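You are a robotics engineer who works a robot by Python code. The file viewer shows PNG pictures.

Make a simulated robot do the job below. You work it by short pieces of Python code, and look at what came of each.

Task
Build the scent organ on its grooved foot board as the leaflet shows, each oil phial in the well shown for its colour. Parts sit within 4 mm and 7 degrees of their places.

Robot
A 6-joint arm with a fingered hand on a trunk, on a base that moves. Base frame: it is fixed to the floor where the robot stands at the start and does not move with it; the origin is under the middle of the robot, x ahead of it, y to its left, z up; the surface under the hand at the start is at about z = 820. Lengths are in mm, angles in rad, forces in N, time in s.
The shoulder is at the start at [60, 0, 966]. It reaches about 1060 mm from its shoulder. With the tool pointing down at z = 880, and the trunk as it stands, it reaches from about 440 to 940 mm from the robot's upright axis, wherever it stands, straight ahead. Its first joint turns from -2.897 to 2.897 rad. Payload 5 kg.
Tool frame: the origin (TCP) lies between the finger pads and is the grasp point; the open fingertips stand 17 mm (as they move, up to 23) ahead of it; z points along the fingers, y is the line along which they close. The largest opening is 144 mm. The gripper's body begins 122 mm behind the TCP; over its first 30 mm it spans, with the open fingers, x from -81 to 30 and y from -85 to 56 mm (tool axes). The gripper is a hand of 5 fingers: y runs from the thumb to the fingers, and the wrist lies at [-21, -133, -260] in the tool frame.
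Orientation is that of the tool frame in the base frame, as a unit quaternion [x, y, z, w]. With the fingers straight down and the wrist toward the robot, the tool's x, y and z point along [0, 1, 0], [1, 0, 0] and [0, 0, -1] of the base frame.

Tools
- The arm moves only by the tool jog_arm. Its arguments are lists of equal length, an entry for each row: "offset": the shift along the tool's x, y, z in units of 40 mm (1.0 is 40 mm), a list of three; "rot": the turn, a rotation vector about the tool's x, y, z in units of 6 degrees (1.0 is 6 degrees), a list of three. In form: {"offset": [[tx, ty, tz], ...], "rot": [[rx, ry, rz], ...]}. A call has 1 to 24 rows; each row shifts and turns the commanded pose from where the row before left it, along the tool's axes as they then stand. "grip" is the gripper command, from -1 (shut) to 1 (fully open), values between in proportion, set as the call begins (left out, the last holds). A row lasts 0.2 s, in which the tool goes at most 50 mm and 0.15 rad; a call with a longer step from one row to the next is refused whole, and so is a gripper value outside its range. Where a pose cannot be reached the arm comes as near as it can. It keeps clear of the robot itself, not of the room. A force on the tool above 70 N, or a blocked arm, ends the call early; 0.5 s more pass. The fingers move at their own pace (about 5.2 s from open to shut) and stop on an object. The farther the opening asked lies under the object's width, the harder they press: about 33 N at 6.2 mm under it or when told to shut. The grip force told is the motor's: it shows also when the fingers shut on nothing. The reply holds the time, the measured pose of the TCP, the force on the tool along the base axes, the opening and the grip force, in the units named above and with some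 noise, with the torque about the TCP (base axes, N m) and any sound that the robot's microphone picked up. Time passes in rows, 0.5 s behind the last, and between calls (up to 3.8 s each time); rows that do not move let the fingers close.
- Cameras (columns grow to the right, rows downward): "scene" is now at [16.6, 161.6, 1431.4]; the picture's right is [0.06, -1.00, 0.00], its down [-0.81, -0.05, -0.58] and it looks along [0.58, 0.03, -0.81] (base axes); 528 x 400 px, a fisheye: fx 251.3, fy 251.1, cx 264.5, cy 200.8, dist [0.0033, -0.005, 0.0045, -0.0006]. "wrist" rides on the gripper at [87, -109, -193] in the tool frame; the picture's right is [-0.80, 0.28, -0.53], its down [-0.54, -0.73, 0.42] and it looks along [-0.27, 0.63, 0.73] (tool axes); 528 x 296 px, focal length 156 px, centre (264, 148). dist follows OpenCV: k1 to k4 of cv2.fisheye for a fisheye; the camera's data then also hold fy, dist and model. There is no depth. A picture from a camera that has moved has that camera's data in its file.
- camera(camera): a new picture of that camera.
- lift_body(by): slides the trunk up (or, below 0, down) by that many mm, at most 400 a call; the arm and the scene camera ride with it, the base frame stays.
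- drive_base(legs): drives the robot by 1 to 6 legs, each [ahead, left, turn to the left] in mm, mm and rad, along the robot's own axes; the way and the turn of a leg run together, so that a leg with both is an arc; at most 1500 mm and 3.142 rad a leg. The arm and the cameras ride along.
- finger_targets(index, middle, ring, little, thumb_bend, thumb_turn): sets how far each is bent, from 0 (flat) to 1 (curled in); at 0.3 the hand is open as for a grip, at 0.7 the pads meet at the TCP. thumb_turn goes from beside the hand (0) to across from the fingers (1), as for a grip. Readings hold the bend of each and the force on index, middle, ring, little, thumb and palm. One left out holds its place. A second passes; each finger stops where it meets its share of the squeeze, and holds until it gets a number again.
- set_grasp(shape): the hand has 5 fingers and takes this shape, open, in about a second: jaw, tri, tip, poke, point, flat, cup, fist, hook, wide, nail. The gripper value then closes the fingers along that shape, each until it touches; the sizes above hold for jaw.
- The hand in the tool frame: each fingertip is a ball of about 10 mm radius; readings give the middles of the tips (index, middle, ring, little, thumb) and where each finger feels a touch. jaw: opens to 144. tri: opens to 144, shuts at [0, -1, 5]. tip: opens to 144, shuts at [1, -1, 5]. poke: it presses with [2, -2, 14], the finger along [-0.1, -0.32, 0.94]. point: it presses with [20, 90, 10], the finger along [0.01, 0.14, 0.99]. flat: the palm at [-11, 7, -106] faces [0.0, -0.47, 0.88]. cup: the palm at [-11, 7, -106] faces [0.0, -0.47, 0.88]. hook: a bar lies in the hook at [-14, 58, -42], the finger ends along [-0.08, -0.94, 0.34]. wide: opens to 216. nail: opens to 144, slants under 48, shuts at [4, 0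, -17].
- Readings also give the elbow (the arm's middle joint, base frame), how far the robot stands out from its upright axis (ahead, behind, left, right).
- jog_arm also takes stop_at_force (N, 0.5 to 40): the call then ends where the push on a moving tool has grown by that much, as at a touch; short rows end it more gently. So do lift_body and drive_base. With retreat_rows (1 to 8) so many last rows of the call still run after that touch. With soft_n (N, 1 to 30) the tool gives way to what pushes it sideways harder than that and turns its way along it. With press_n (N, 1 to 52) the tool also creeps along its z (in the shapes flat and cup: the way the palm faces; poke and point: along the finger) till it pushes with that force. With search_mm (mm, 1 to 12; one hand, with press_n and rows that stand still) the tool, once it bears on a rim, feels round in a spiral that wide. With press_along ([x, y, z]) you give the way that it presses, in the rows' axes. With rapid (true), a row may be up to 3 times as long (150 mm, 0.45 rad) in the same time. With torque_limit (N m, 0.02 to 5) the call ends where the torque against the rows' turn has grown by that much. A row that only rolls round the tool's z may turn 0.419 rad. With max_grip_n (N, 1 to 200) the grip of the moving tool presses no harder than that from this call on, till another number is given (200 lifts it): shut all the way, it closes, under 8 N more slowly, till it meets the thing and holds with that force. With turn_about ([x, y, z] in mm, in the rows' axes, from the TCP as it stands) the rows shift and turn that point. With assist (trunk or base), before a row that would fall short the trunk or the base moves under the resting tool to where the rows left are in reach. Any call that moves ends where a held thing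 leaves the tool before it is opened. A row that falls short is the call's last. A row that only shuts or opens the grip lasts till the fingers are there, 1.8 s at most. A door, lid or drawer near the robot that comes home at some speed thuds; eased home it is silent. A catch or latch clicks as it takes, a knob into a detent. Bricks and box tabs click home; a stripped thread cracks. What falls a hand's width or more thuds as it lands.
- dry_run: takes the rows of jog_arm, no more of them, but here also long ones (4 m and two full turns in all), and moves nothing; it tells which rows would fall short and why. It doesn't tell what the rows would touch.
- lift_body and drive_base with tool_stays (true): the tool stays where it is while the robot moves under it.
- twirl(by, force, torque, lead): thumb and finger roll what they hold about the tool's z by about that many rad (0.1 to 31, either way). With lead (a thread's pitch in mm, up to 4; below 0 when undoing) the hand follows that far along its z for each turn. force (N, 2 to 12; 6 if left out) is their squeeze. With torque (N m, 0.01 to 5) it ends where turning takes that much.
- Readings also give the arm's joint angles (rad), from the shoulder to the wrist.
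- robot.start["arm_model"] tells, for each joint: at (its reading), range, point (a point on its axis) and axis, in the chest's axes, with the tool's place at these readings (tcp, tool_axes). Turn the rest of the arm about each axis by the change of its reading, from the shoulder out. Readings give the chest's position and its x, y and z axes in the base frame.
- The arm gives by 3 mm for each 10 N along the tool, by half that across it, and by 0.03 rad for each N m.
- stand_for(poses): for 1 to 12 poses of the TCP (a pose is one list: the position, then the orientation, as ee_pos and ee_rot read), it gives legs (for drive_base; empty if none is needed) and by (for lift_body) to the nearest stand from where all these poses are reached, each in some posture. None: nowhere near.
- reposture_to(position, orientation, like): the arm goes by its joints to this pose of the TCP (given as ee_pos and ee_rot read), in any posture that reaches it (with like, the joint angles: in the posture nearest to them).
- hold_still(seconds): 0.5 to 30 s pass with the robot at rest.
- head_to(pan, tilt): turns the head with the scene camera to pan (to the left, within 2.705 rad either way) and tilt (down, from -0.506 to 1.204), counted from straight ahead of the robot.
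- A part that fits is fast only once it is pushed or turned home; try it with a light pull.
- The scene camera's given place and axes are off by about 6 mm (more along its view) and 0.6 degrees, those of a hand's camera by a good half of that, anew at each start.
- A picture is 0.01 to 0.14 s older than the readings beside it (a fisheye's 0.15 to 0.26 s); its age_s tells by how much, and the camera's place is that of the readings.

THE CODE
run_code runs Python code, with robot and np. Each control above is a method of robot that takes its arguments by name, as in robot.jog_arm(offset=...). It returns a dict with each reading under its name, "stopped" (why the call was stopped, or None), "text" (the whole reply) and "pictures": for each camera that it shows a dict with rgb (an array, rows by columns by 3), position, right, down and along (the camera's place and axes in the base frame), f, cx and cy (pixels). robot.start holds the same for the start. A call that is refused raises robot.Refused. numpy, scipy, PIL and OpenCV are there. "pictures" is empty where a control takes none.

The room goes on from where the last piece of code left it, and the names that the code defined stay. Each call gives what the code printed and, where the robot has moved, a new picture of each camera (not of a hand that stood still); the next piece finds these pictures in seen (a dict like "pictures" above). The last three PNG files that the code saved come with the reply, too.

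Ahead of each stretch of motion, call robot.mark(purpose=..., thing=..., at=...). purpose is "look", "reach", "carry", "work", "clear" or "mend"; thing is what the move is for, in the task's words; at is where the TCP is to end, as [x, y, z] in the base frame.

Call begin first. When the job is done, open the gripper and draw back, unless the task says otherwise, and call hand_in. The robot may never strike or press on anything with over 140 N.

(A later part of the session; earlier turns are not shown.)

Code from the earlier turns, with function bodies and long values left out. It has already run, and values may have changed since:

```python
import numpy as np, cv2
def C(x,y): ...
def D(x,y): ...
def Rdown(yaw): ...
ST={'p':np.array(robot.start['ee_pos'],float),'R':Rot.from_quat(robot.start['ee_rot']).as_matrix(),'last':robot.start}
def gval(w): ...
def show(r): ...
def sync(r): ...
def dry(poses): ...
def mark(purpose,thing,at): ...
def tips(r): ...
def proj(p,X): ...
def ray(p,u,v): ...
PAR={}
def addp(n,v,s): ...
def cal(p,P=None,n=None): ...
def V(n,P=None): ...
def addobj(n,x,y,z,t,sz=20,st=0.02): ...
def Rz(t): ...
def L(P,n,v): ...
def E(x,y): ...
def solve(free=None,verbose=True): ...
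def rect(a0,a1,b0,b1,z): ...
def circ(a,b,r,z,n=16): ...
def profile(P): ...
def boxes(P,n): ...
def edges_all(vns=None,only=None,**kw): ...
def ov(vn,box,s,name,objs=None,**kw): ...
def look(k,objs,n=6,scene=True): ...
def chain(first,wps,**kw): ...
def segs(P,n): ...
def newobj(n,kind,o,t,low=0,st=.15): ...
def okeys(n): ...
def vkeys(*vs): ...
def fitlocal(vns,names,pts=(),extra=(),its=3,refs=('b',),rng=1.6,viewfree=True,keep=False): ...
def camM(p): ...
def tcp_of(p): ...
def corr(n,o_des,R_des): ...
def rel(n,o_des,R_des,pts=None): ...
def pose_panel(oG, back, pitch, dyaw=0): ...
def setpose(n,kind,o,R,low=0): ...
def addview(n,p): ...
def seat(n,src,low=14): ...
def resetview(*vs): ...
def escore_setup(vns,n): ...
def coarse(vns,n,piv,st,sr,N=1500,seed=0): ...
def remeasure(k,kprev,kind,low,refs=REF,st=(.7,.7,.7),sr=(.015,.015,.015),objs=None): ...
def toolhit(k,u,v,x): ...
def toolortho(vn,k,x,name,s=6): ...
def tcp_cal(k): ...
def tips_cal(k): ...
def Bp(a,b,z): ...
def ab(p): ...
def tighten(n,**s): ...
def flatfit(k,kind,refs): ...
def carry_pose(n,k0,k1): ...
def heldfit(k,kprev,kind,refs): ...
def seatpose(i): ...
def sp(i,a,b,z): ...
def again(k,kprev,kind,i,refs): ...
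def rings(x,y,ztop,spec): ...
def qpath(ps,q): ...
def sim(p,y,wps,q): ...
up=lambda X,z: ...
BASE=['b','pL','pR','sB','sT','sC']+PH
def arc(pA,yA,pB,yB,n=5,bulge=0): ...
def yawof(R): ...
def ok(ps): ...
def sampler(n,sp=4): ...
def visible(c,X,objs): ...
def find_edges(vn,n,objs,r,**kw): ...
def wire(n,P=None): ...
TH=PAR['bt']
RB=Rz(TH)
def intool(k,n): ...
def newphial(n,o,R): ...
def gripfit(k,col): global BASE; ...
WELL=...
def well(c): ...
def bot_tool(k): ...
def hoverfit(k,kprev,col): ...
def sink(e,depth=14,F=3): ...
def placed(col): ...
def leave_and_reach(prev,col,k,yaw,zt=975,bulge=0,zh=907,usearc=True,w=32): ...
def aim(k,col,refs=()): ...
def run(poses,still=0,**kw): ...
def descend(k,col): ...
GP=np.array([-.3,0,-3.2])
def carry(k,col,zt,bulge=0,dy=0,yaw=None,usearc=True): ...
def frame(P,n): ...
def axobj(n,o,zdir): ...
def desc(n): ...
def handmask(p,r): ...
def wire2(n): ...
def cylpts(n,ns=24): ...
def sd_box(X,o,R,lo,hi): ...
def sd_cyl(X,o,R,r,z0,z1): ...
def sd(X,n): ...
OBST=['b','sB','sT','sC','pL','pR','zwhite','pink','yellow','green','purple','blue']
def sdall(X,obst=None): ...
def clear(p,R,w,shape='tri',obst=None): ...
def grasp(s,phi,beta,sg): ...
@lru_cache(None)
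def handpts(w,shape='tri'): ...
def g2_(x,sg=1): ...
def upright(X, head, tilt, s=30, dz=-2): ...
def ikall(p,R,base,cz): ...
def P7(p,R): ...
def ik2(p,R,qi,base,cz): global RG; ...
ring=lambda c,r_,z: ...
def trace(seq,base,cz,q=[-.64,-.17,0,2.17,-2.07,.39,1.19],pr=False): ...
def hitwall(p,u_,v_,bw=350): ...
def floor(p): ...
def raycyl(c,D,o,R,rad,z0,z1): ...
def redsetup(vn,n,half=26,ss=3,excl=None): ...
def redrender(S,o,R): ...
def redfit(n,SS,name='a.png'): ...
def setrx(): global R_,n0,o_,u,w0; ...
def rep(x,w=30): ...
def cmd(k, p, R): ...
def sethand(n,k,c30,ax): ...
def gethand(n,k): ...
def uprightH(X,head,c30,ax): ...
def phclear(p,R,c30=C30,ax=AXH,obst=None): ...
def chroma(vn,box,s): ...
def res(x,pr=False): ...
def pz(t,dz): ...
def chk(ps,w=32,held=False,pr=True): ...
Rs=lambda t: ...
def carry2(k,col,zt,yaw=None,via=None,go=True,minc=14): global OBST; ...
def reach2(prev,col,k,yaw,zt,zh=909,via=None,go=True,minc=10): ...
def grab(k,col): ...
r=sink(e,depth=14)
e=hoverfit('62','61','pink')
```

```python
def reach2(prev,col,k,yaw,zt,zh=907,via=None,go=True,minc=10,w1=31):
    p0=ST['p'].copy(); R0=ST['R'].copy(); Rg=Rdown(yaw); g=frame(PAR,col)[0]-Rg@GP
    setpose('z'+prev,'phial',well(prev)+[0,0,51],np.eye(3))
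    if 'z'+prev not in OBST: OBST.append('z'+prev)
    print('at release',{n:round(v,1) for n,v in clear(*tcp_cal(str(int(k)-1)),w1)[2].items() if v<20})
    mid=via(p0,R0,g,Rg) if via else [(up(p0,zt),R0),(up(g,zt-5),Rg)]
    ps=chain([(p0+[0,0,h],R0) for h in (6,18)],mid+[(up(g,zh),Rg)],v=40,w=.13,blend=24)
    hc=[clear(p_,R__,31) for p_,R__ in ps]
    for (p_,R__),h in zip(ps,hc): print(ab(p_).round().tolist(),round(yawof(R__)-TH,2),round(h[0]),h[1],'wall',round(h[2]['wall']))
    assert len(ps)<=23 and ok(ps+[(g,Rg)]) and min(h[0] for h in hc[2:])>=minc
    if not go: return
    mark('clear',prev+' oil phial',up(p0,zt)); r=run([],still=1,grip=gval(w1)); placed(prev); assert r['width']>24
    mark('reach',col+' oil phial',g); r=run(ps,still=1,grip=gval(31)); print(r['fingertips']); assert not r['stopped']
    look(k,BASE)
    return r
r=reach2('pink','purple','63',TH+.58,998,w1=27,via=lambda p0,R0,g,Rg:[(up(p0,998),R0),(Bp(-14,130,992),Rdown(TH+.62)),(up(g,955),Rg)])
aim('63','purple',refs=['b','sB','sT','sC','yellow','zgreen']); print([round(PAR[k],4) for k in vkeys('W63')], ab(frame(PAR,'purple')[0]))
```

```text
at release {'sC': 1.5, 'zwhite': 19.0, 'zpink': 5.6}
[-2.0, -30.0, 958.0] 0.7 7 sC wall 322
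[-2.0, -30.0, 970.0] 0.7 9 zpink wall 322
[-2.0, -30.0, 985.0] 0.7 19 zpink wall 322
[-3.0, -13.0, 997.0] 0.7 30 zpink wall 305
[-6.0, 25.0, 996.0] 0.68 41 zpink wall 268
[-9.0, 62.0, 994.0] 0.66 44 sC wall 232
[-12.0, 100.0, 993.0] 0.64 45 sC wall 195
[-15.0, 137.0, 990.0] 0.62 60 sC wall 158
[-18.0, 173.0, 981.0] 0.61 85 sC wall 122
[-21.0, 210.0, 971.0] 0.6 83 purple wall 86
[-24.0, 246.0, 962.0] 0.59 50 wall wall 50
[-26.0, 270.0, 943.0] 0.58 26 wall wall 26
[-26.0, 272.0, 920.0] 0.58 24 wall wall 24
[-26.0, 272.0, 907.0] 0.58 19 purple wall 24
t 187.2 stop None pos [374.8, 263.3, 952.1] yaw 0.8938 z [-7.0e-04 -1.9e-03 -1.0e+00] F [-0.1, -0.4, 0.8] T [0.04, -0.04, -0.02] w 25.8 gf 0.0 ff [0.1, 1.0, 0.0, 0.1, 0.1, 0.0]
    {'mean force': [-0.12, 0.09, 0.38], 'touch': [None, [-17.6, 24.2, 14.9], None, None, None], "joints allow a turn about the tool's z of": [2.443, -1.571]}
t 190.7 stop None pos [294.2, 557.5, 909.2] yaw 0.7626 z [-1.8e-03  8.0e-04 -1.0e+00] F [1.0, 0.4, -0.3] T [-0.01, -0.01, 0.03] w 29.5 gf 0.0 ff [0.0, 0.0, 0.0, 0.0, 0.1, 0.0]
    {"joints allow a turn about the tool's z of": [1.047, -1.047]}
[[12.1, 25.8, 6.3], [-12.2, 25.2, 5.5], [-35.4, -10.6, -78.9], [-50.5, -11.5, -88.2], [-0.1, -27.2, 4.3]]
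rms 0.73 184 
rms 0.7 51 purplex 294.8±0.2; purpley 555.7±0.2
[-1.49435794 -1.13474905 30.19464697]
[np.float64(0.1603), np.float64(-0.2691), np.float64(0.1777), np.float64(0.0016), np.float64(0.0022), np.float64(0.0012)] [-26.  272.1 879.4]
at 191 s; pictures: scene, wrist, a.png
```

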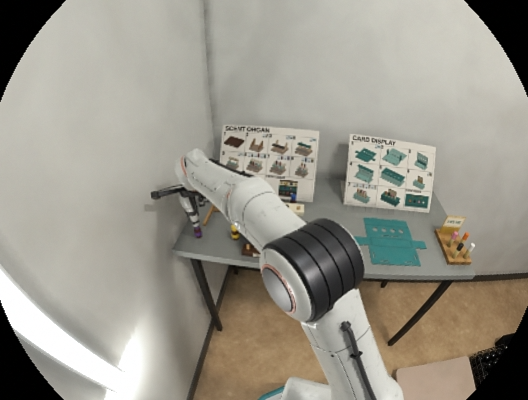

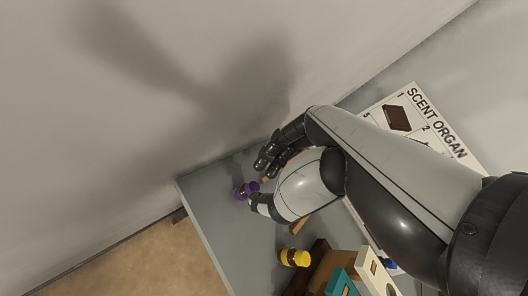

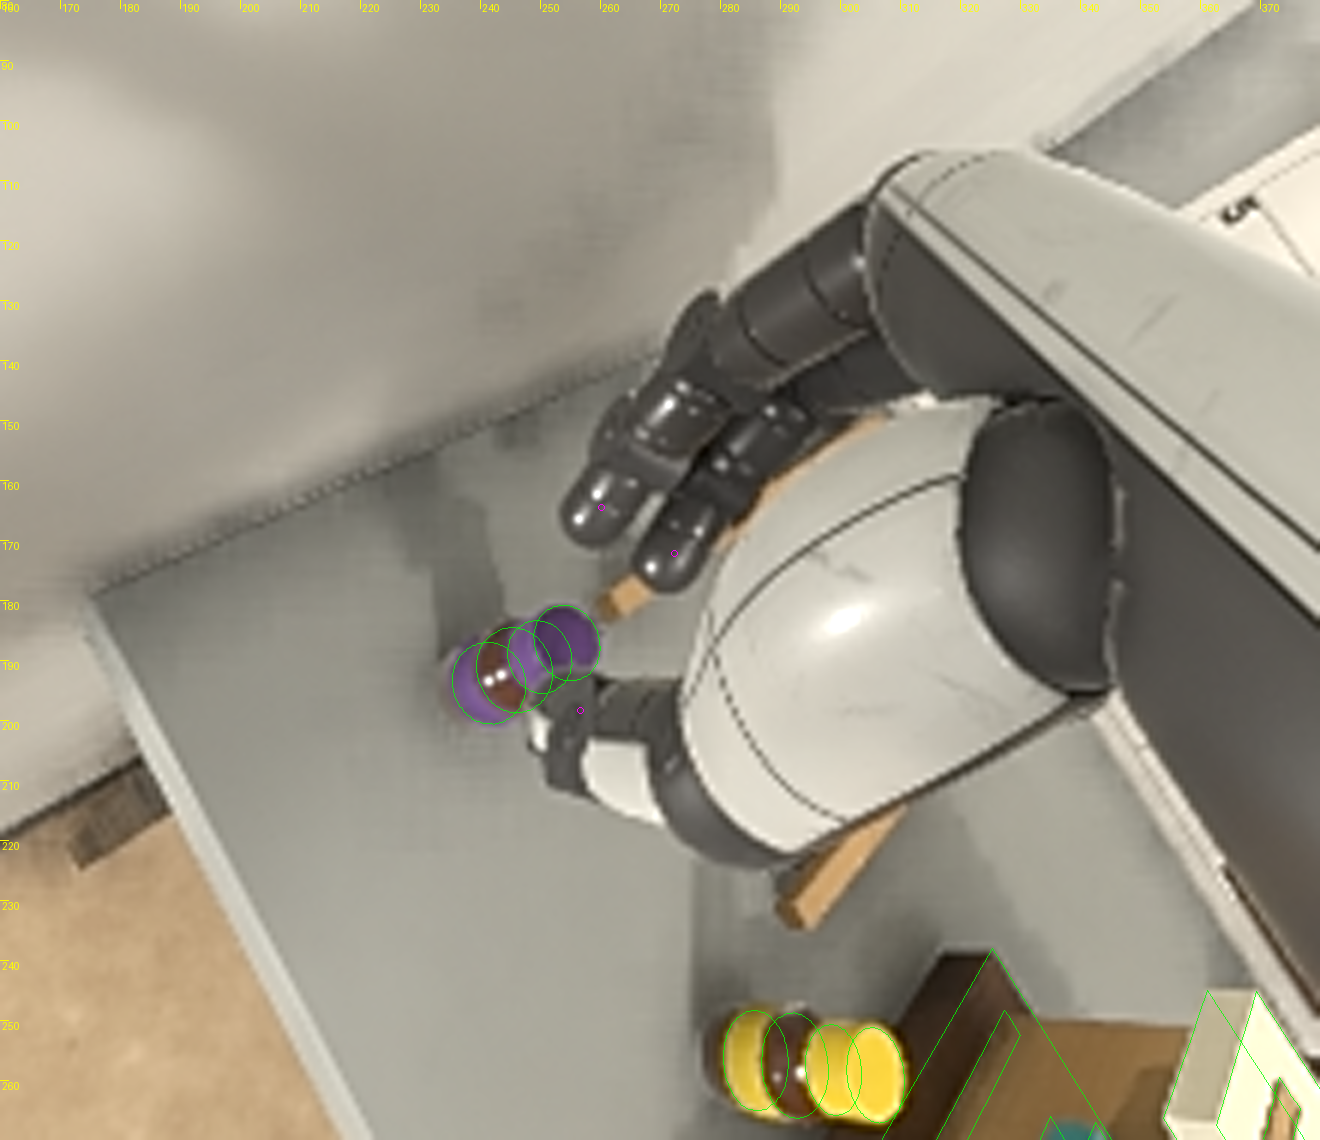

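```python
GP=np.array([-.3,0,-1.4])
r=descend('63','purple')
assert not r['stopped'] and np.abs(intool('64','purple')-GP).max()<3.5
grab('64','purple')
```

```text
t 192.4 stop None pos [294.0, 552.2, 878.5] yaw 0.7652 z [-1.8e-03  8.0e-04 -1.0e+00] F [0.1, 0.1, 0.0] T [0.0, -0.03, -0.02] w 29.5 gf 0.0 ff [0.0, 0.1, 0.0, 0.1, 0.1, 0.0]
    {"joints allow a turn about the tool's z of": [1.047, -1.047]}
rms 0.71 204 
[1.10271343 1.48520208 0.67919285]
t 193.9 stop None pos [293.5, 554.3, 877.4] yaw 0.7652 z [-1.8e-03  8.0e-04 -1.0e+00] F [0.1, -0.1, -0.1] T [-0.01, 0.0, -0.02] w 10.9 gf 9.7 ff [4.9, 3.9, 0.0, 0.0, 9.6, 0.1]
    {'mean force': [0.15, 0.13, 0.28], 'touch': [[7.2, 8.0, 6.8], [-7.5, 10.3, 5.0], None, None, [-0.8, -7.8, 3.9]], "joints allow a turn about the tool's z of": [1.047, -1.047]}
[[12.5, 13.9, 6.2], [-12.8, 16.5, 5.4], [-35.2, -10.3, -85.2], [-51.5, -10.0, -94.3], [0.0, -16.7, 4.2]]
rms 0.72 37 h65x 295.1±0.5; h65y 556.8±0.4; h65z 879.3±0.5; h65t 2.872e-08±0.001; h65ra -0.01579±0.01; h65rb 0.01287±0.01
top [-0.3  2.  -2. ] bottom [-0.6  0.6 58. ]
at 194 s; pictures: scene, wrist, a.png, c.png
```

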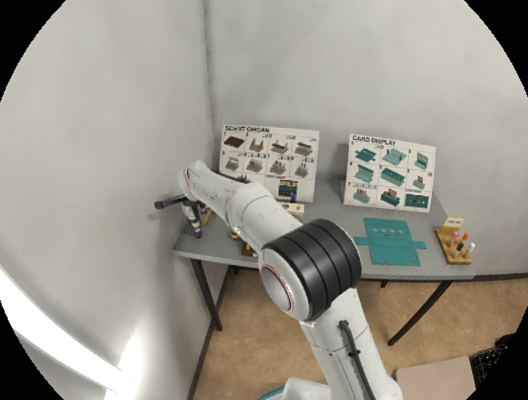

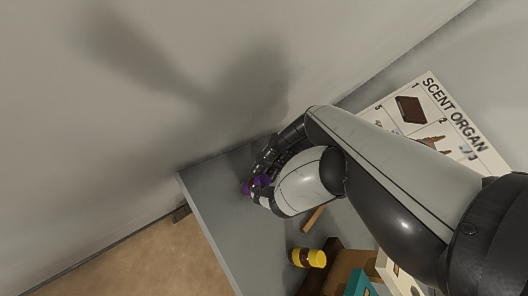

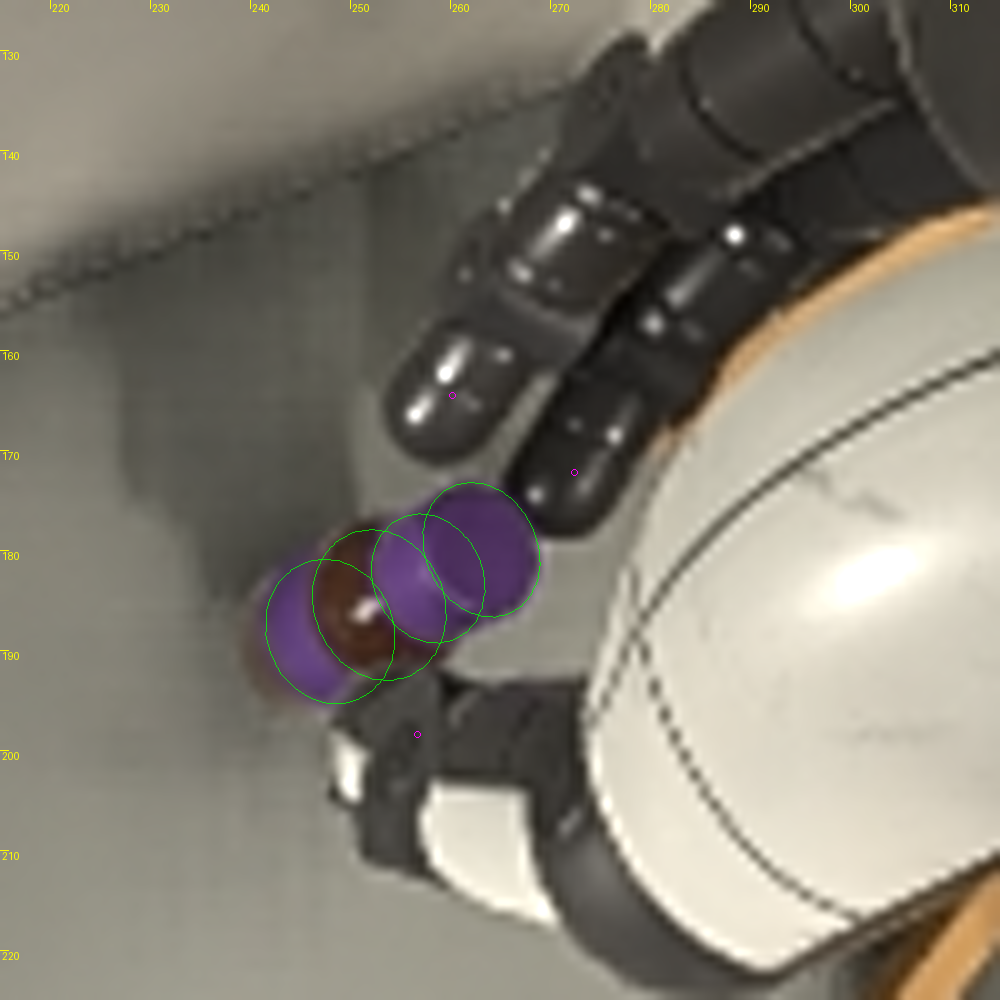

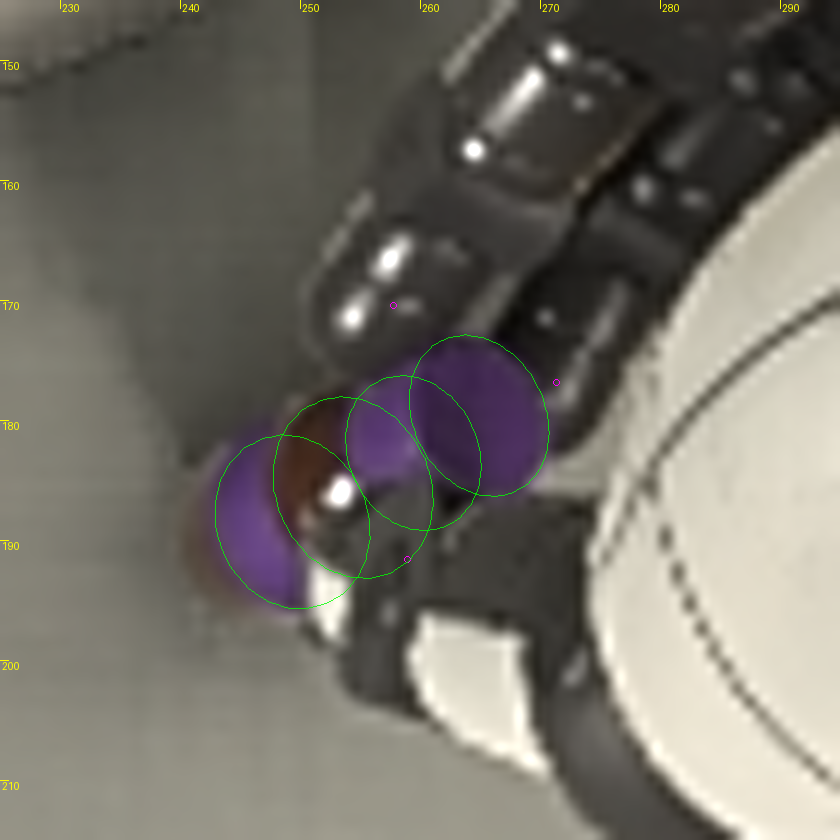

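```python
e=carry2('65','purple',1012,yaw=TH+.05,minc=8,via=lambda p0,R0,hv,Rg:[(up(p0,935),R0),(Bp(-17,180,1003),Rdown(TH+.45)),(up(hv,1012),Rg)])
```

```text
[-27. 272. 879.] 27 wall (-1, 'table')
[-27. 272. 889.] 27 wall (9, 'table')
[-27. 272. 902.] 27 wall (21, 'table')
[-27. 270. 926.] 29 wall (46, 'table')
[-25. 253. 949.] 46 wall (68, 'table')
[-22. 228. 967.] 67 wall (80, 'yellow')
[-20. 203. 986.] 87 wall (71, 'yellow')
[ -17.  177. 1001.] 93 sC (68, 'yellow')
[ -13.  146. 1005.] 73 sC (57, 'sC')
[ -10.  116. 1007.] 60 sC (36, 'sC')
[  -6.   84. 1009.] 59 sC (29, 'sC')
[  -3.   54. 1011.] 61 sC (27, 'sC')
[  -0.   32. 1002.] 49 zpink (20, 'sC')
[ -0.  31. 983.] 33 sC (14, 'sC')
[ -0.  31. 972.] 23 sC (7, 'sT')
t 197.3 stop None pos [365.6, 324.9, 975.6] yaw 0.2438 z [-0.0019  0.004  -1.    ] F [0.2, 0.4, -1.0] T [0.02, -0.02, 0.0] w 9.2 gf 10.0 ff [5.9, 4.3, 0.0, 0.0, 9.7, 0.0]
    {'touch': [[7.0, 8.8, 5.6], [-7.0, 9.4, 5.7], None, None, [-0.1, -7.7, 4.4]], "joints allow a turn about the tool's z of": [1.396, -1.92]}
[[12.5, 13.9, 6.2], [-11.9, 16.2, 5.6], [-35.8, -7.5, -92.7], [-53.2, -7.4, -100.8], [-0.4, -17.1, 5.4]]
rms 0.87 422 
rms 0.82 36 h66x 368.5±0.5; h66y 324.3±0.5; h66z 977.4±0.5; h66t -0.5221±0.001; h66ra -0.005639±0.02; h66rb -0.001077±0.02
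top [ 0.1  1.7 -1.9] bottom [-0.4  1.6 58.1] | to well [ 2.8  0.5 12.1] axis [0.003 0.005 1.   ]
at 197 s; pictures: scene, wrist, a.png, b.png
```

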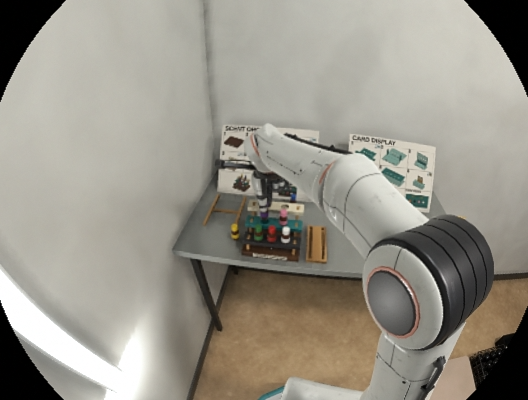

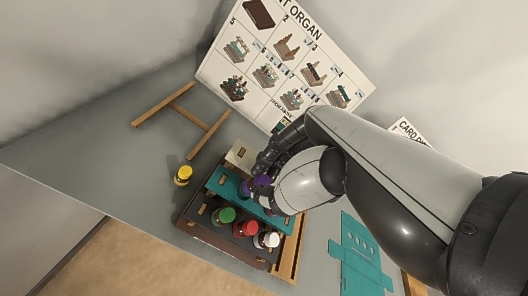

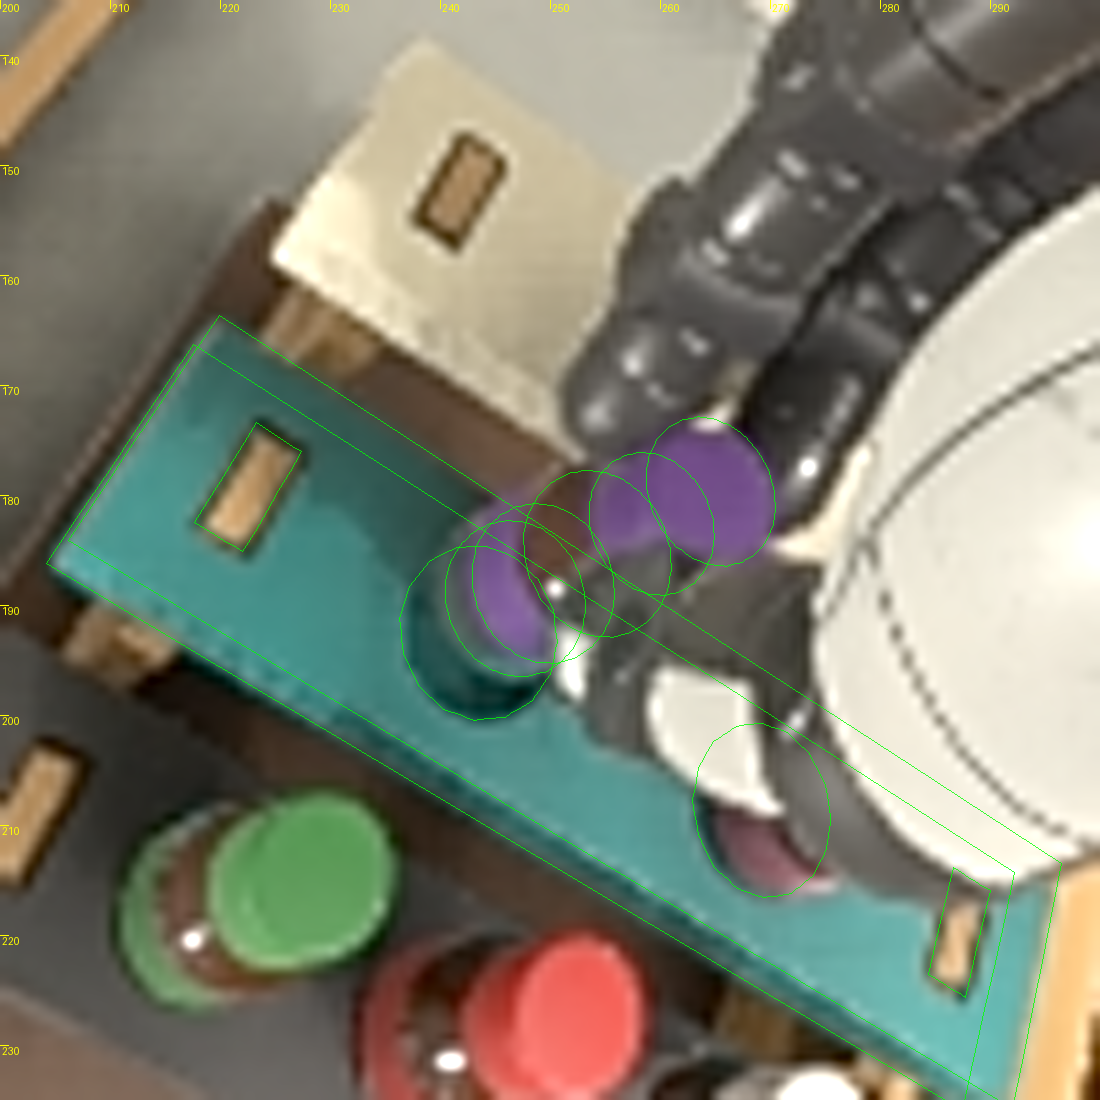

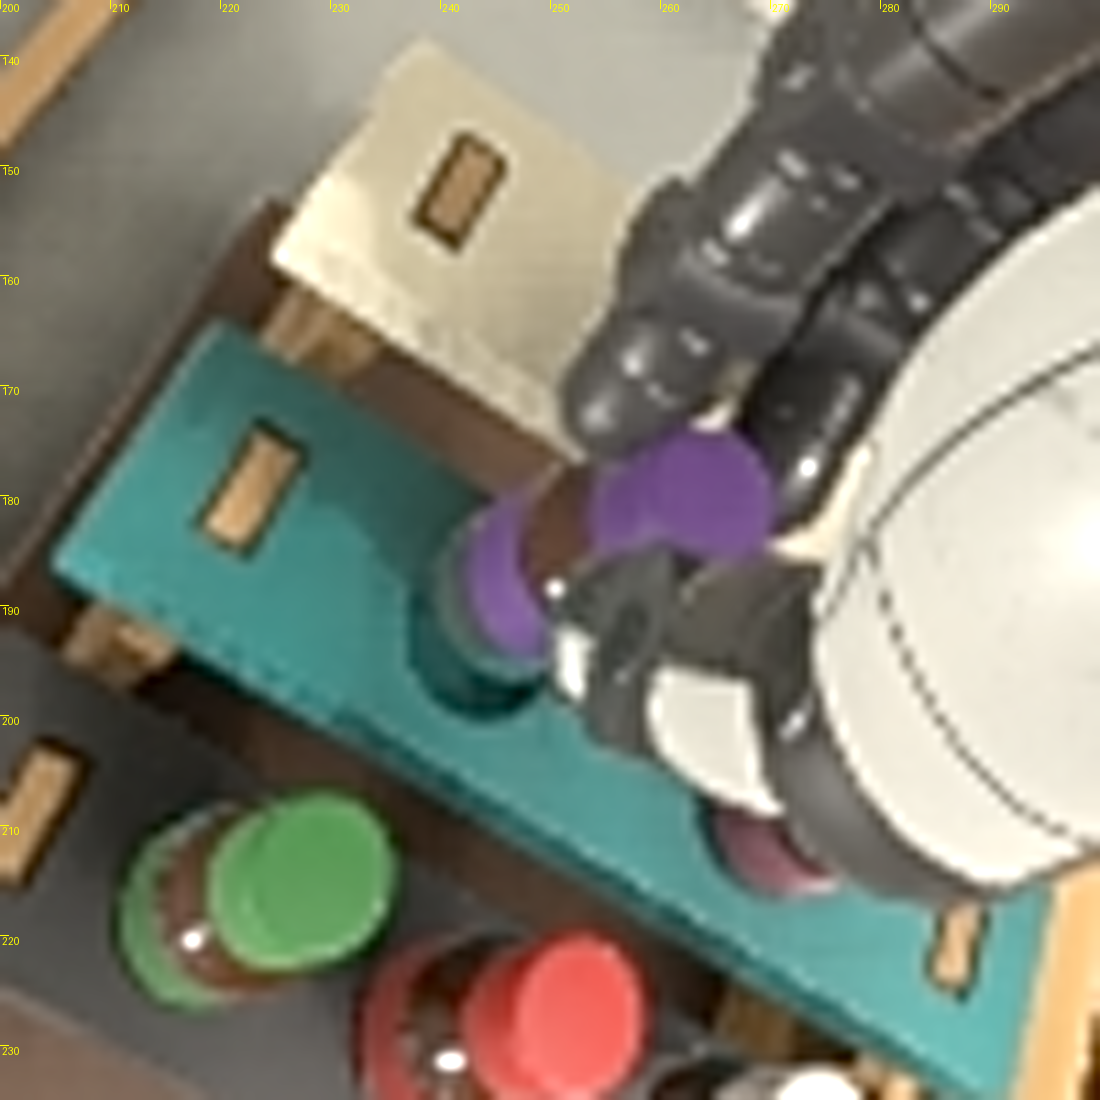

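```python
r=sink(e+RB@[0,.6,0],depth=14); e=hoverfit('67','66','purple')
```

```text
t 199.9 stop stopped in row 10: the force on the tool changed by as much as was asked; the commanded pose now lies on the row's line, as far along as the tool got pos [364.4, 322.2, 954.5] yaw 0.2438 z [-0.0019  0.004  -1.    ] F [-0.4, 0.4, 1.0] T [0.02, -0.02, 0.0] w 9.2 gf 10.3 ff [6.2, 4.5, 0.1, 0.0, 10.1, 0.1]
    {'touch': [[8.2, 8.2, 6.6], [-7.3, 9.9, 6.5], None, None, [-0.5, -7.6, 5.2]], "joints allow a turn about the tool's z of": [1.571, -2.094], 'stopped in row 10': "the force on the tool changed by as much as was asked; the commanded pose now lies on the row's line, as far along as the tool got"}
rms 0.91 392 
rms 0.69 34 h67x 365.3±0.6; h67y 321.4±0.4; h67z 957±0.5; h67t -0.5218±0.001; h67ra 0.02487±0.01; h67rb 0.02635±0.02
top [-0.1  2.4 -2. ] bottom [ 1.9  2.3 58. ] | to well [-0.9  0.7 -8.3] axis [ 0.004 -0.036  0.999]
at 200 s; pictures: scene, wrist, a.png, b.png
```

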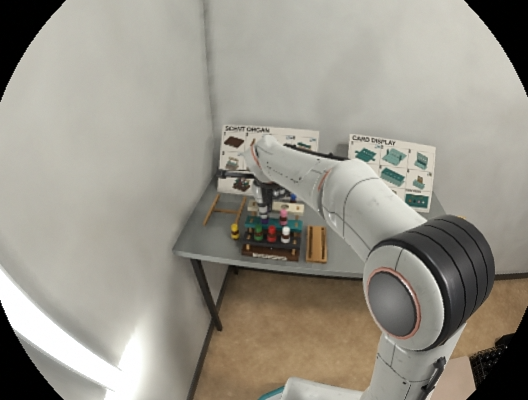

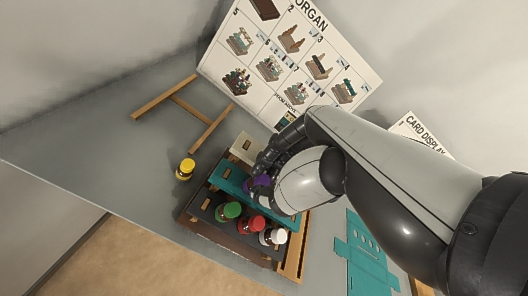

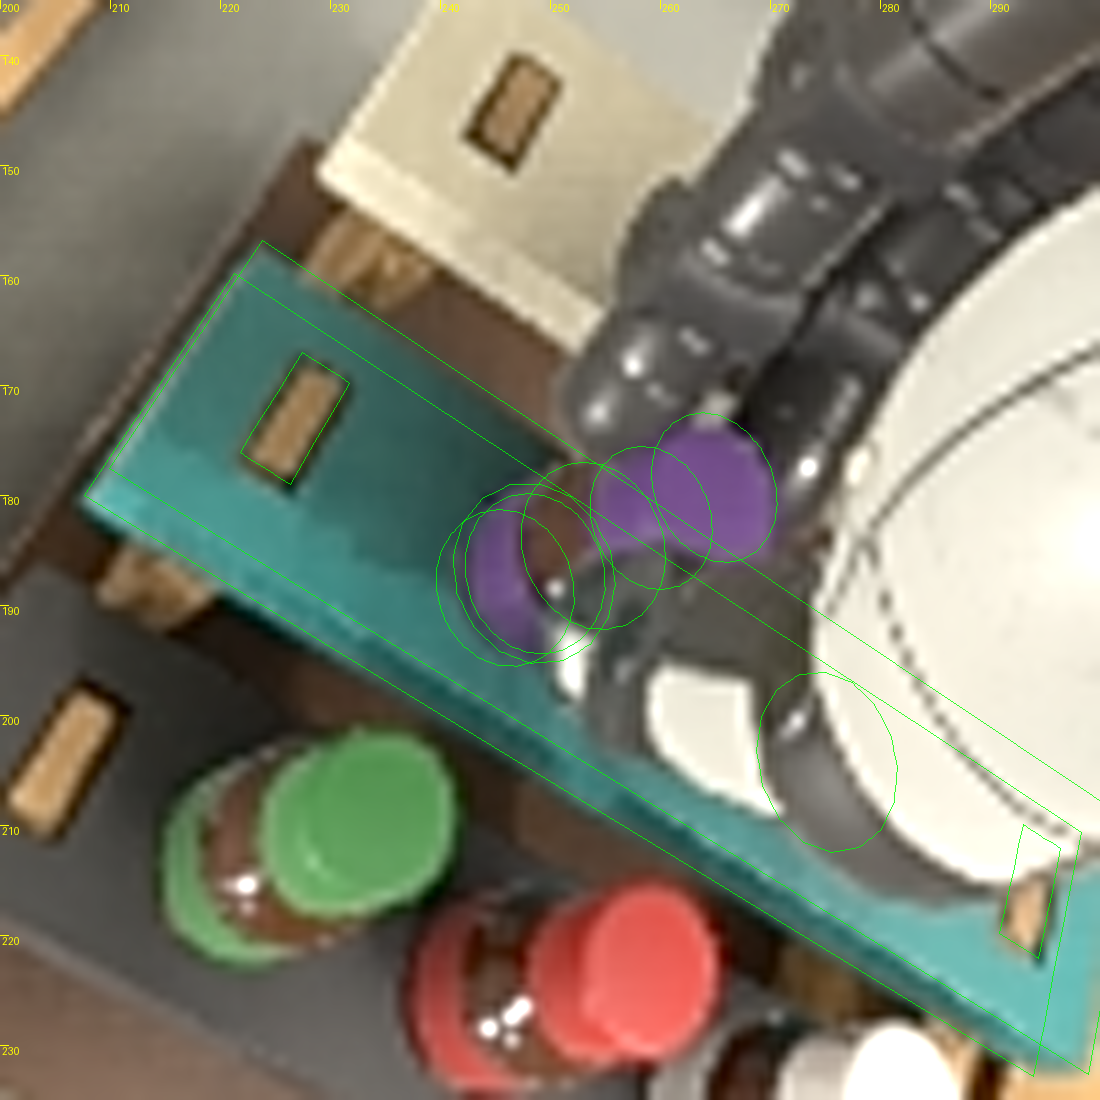

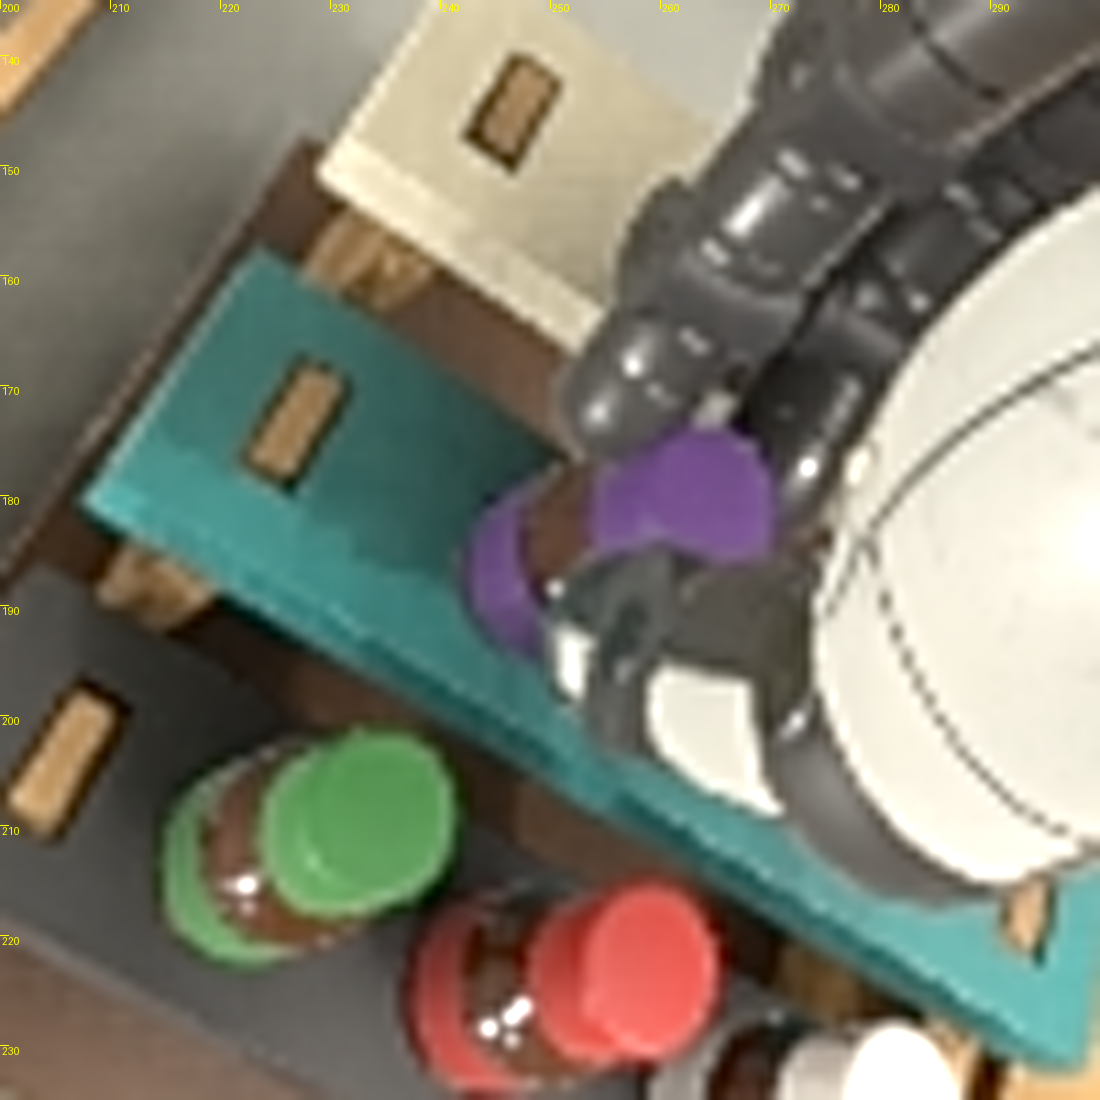

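```python
_sdall0=sdall
def sdall(X,obst=None):
    D=_sdall0(X,obst); o,R=frame(PAR,'b'); D['leaflet']=(243+(X[...,2]-820)*np.tan(.5)-((X-o)@R)[...,0])*np.cos(.5); return D
GP=np.array([-.3,0,-3.2])
r=reach2('purple','blue','68',TH+.05,1000,w1=26,via=lambda p0,R0,g,Rg:[(up(p0,1000),R0),(Bp(100,-12,998),Rg),(up(g,965),Rg)])
aim('68','blue',refs=['b','sT','sC','zpink','zpurple']); print([round(PAR[k],4) for k in vkeys('W68')], ab(frame(PAR,'blue')[0]))
```

```text
at release {'sC': 5.7, 'zpurple': 2.9}
[-2.0, 30.0, 960.0] 0.05 7 zpurple wall 207
[-2.0, 30.0, 972.0] 0.05 10 zpurple wall 207
[-2.0, 30.0, 987.0] 0.05 21 zpurple wall 207
[14.0, 23.0, 1000.0] 0.05 30 zpurple wall 213
[48.0, 9.0, 999.0] 0.05 34 zpurple wall 227
[82.0, -5.0, 998.0] 0.05 49 sC wall 240
[115.0, -19.0, 992.0] 0.05 46 sC wall 254
[148.0, -32.0, 981.0] 0.05 54 sC wall 268
[179.0, -46.0, 969.0] 0.05 68 sC wall 282
[194.0, -52.0, 944.0] 0.05 52 blue wall 288
[194.0, -52.0, 919.0] 0.05 29 blue wall 288
[194.0, -52.0, 907.0] 0.05 19 blue wall 288
t 201.4 stop None pos [361.7, 320.9, 955.6] yaw 0.2438 z [-0.0019  0.004  -1.    ] F [1.0, -0.2, 0.7] T [-0.04, -0.01, 0.02] w 25.1 gf 0.0 ff [0.0, 0.1, 0.0, 0.1, 0.0, 0.0]
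    {'mean force': [-0.04, 0.29, 0.37], "joints allow a turn about the tool's z of": [1.571, -2.094]}
t 204.5 stop None pos [568.1, 278.0, 906.6] yaw 0.2354 z [-0.0016  0.0012 -1.    ] F [-0.4, -0.2, 0.4] T [0.04, 0.07, 0.01] w 28.8 gf 0.0 ff [0.0, 0.0, 0.0, 0.1, 0.0, 0.0]
    {"joints allow a turn about the tool's z of": [0.698, -0.873]}
[[12.1, 25.0, 6.7], [-12.0, 25.6, 4.7], [-35.6, -10.2, -79.2], [-50.7, -12.0, -88.5], [0.3, -27.3, 4.8]]
rms 0.99 71 
rms 0.78 54 bluex 572.6±0.2; bluey 276.3±0.2
[-0.86222454  4.65115364 28.49052783]
[np.float64(0.9627), np.float64(0.9745), np.float64(-1.3076), np.float64(0.0013), np.float64(0.0038), np.float64(0.004)] [194.2 -54.6 879.4]
at 204 s; pictures: scene, wrist, a.png
```

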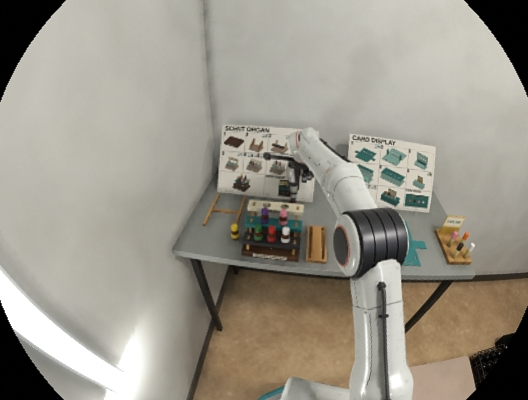

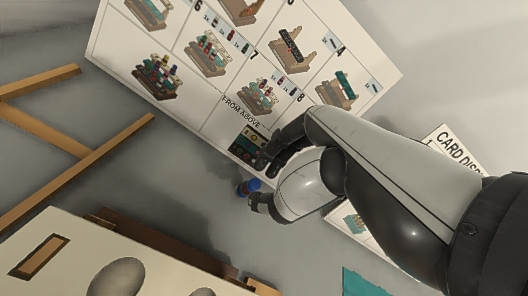

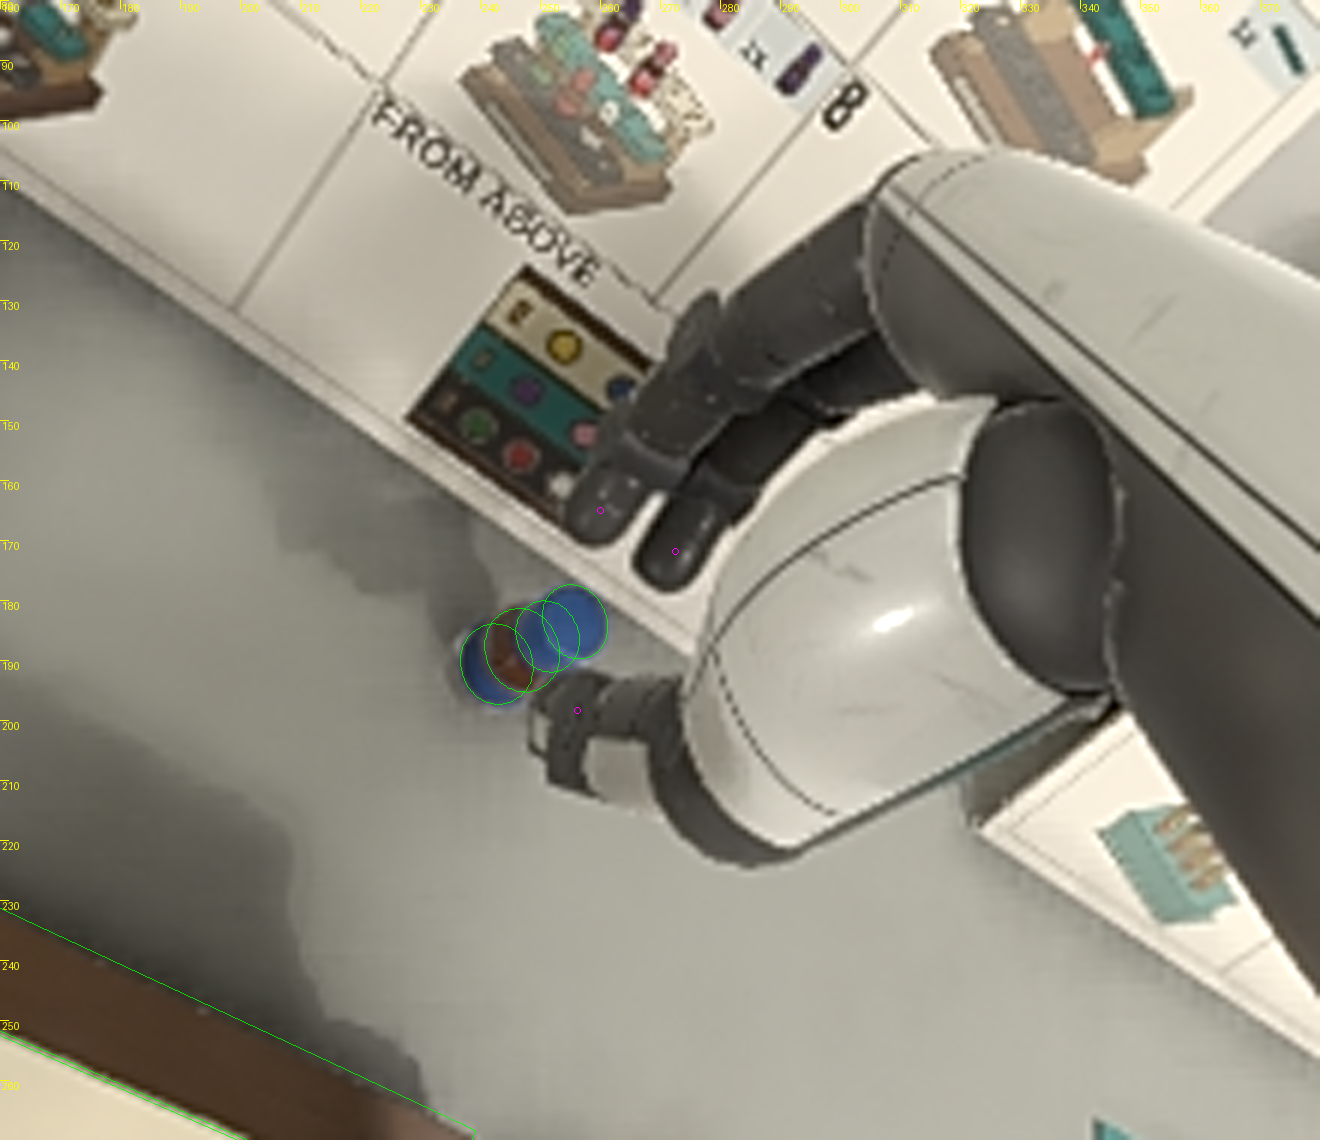

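```python
r=descend('68','blue')
fitlocal(['W69'],['blue'],refs=(),viewfree=False,rng=2); print(intool('69','blue'))
assert not r['stopped'] and np.abs(intool('69','blue')-GP).max()<3.5
grab('69','blue')
```

```text
t 206.3 stop None pos [574.3, 278.0, 875.1] yaw 0.2354 z [-0.0016  0.0012 -1.    ] F [0.8, -0.7, 0.1] T [0.04, 0.0, -0.02] w 28.8 gf 0.1 ff [0.0, 0.0, 0.0, 0.0, 0.0, 0.1]
    {"joints allow a turn about the tool's z of": [0.698, -0.873]}
rms 0.8 115 
[ 0.6166026  -1.27652315 -2.47243708]
rms 0.57 51 bluex 572.8±0.2; bluey 276.3±0.2
[ 0.5891307  -1.07960767 -2.47268012]
t 208.0 stop None pos [574.4, 277.9, 875.6] yaw 0.2338 z [ 0.0012  0.0016 -1.    ] F [0.4, -0.1, 1.1] T [0.01, -0.03, -0.02] w 7.0 gf 7.8 ff [5.5, 2.8, 0.1, 0.1, 8.2, 0.0]
    {'mean force': [-0.01, -0.08, 0.31], 'touch': [[9.2, 10.7, 5.8], [-5.6, 9.6, 6.5], None, None, [1.5, -7.7, 5.5]], "joints allow a turn about the tool's z of": [0.698, -0.873]}
[[12.9, 15.8, 6.7], [-12.3, 15.0, 6.1], [-35.1, -10.3, -86.8], [-50.9, -10.5, -95.3], [-0.8, -16.9, 5.3]]
rms 0.72 40 h70x 576±0.5; h70y 277.2±0.4; h70z 879.5±0.5; h70t 9.951e-08±0.001; h70ra -0.01761±0.01; h70rb 0.03043±0.01
top [ 0.9  2.3 -2.1] bottom [ 0.1  0.2 57.8]
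Traceback (most recent call last):
  File "code116", line 5, in <module>
    grab('69','blue')
    ~~~~^^^^^^^^^^^^^
  File "code108", line 5, in grab
    gripfit(str(int(k)+1),col); ff=r['finger forces']; assert min(ff[0],ff[1],ff[4])>1.2 and r['width']>7
                                                              ^^^^^^^^^^^^^^^^^^^^^^^^^^^^^^^^^^^^^^^^^^^
AssertionError
at 208 s; pictures: scene, wrist, a.png, c.png
```

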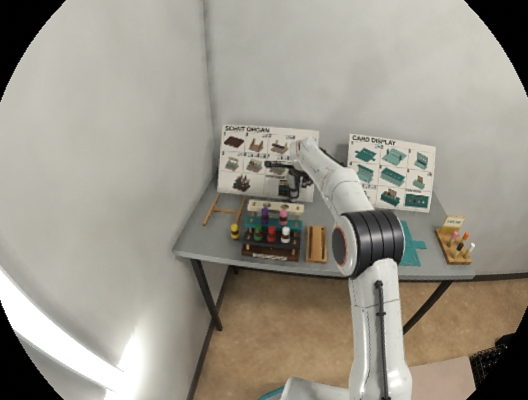

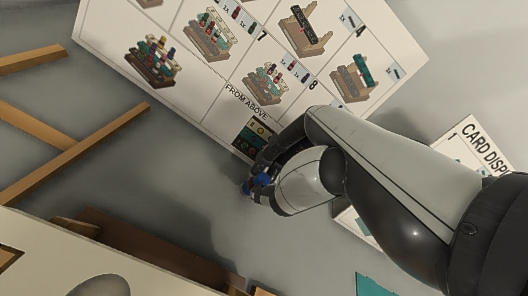

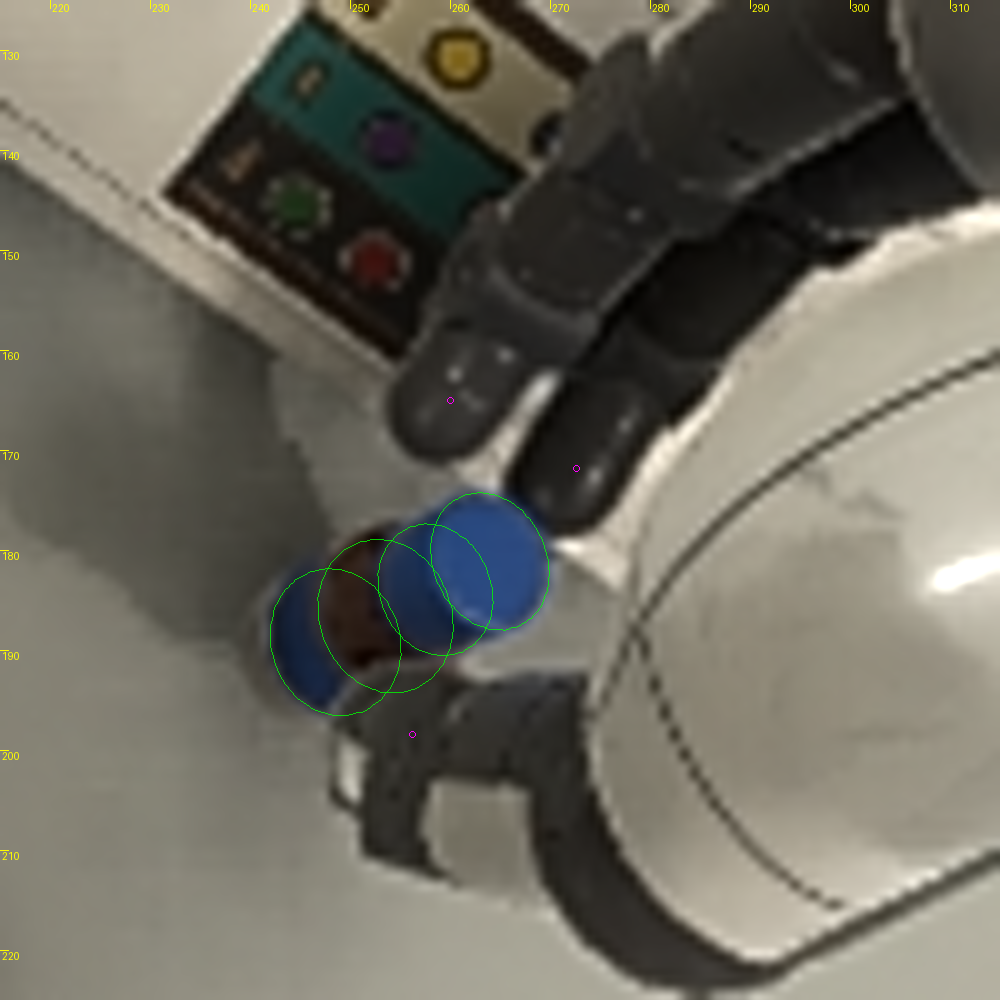

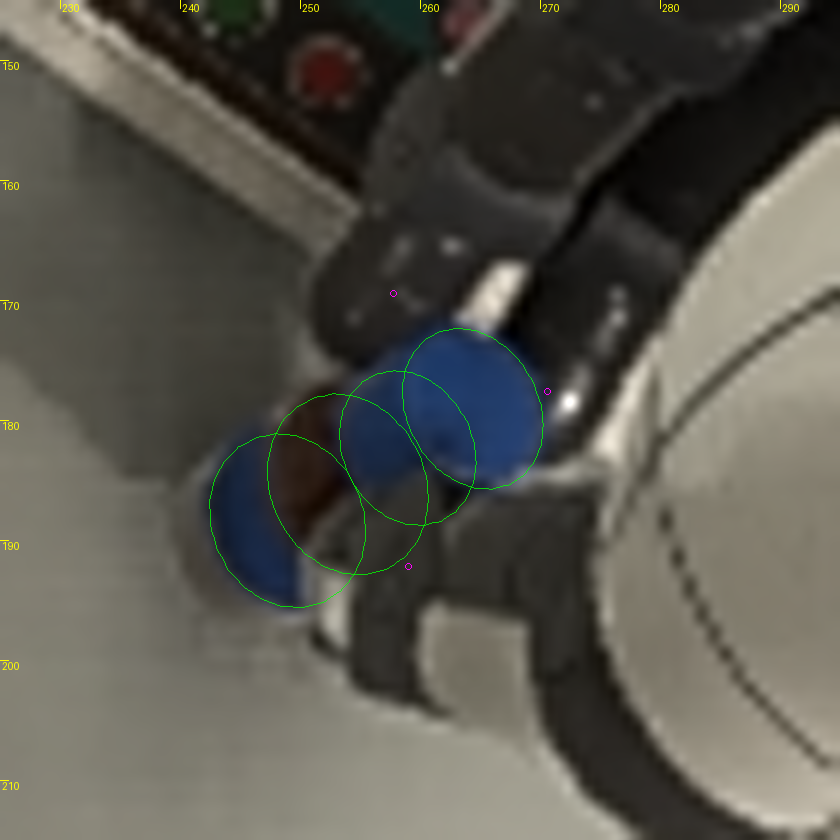

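```python
e=carry2('70','blue',1030,yaw=TH-.03,minc=8,via=lambda p0,R0,hv,Rg:[(up(p0,935),R0),(Bp(140,-46,1026),Rdown(TH+.02)),(up(hv,1030),Rg)])
```

```text
[198. -53. 879.] 28 leaflet (-1, 'table')
[198. -53. 889.] 33 leaflet (9, 'table')
[198. -53. 903.] 39 leaflet (22, 'table')
[197. -52. 929.] 53 leaflet (48, 'table')
[183. -51. 958.] 73 sC (78, 'table')
[165. -49. 986.] 75 sC (81, 'sC')
[ 147.  -47. 1014.] 85 sC (69, 'sC')
[ 120.  -43. 1027.] 83 sC (53, 'sC')
[  88.  -37. 1028.] 79 sC (35, 'sC')
[  56.  -32. 1029.] 64 zpink (32, 'sC')
[  49.  -30. 1014.] 48 zpink (17, 'sC')
[  49.  -30. 1003.] 37 zpink (6, 'sC')
t 210.9 stop None pos [420.5, 270.9, 1002.1] yaw 0.1529 z [ 0.0015 -0.0013 -1.    ] F [0.1, 0.0, 0.1] T [0.01, 0.01, 0.0] w 7.9 gf 10.3 ff [8.3, 4.8, 0.0, 0.0, 10.5, 0.0]
    {'touch': [[8.9, 9.5, 6.6], [-7.0, 10.0, 5.0], None, None, [0.6, -7.3, 4.5]], "joints allow a turn about the tool's z of": [1.222, -1.745]}
[[12.9, 15.8, 6.7], [-13.1, 14.6, 4.3], [-34.6, -5.6, -93.2], [-52.7, -8.6, -100.0], [-0.4, -15.7, 5.2]]
rms 1.01 656 
rms 0.83 36 h71x 423.5±0.4; h71y 271.1±0.5; h71z 1003±0.5; h71t -0.0793±0.001; h71ra 0.01723±0.01; h71rb 0.05642±0.01
top [ 0.6  2.9 -2.2] bottom [ 2.3  0.  57.7] | to well [-4.8  1.2  7.5] axis [ 0.05  -0.032  0.998]
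at 211 s; pictures: scene, wrist, a.png, b.png
```

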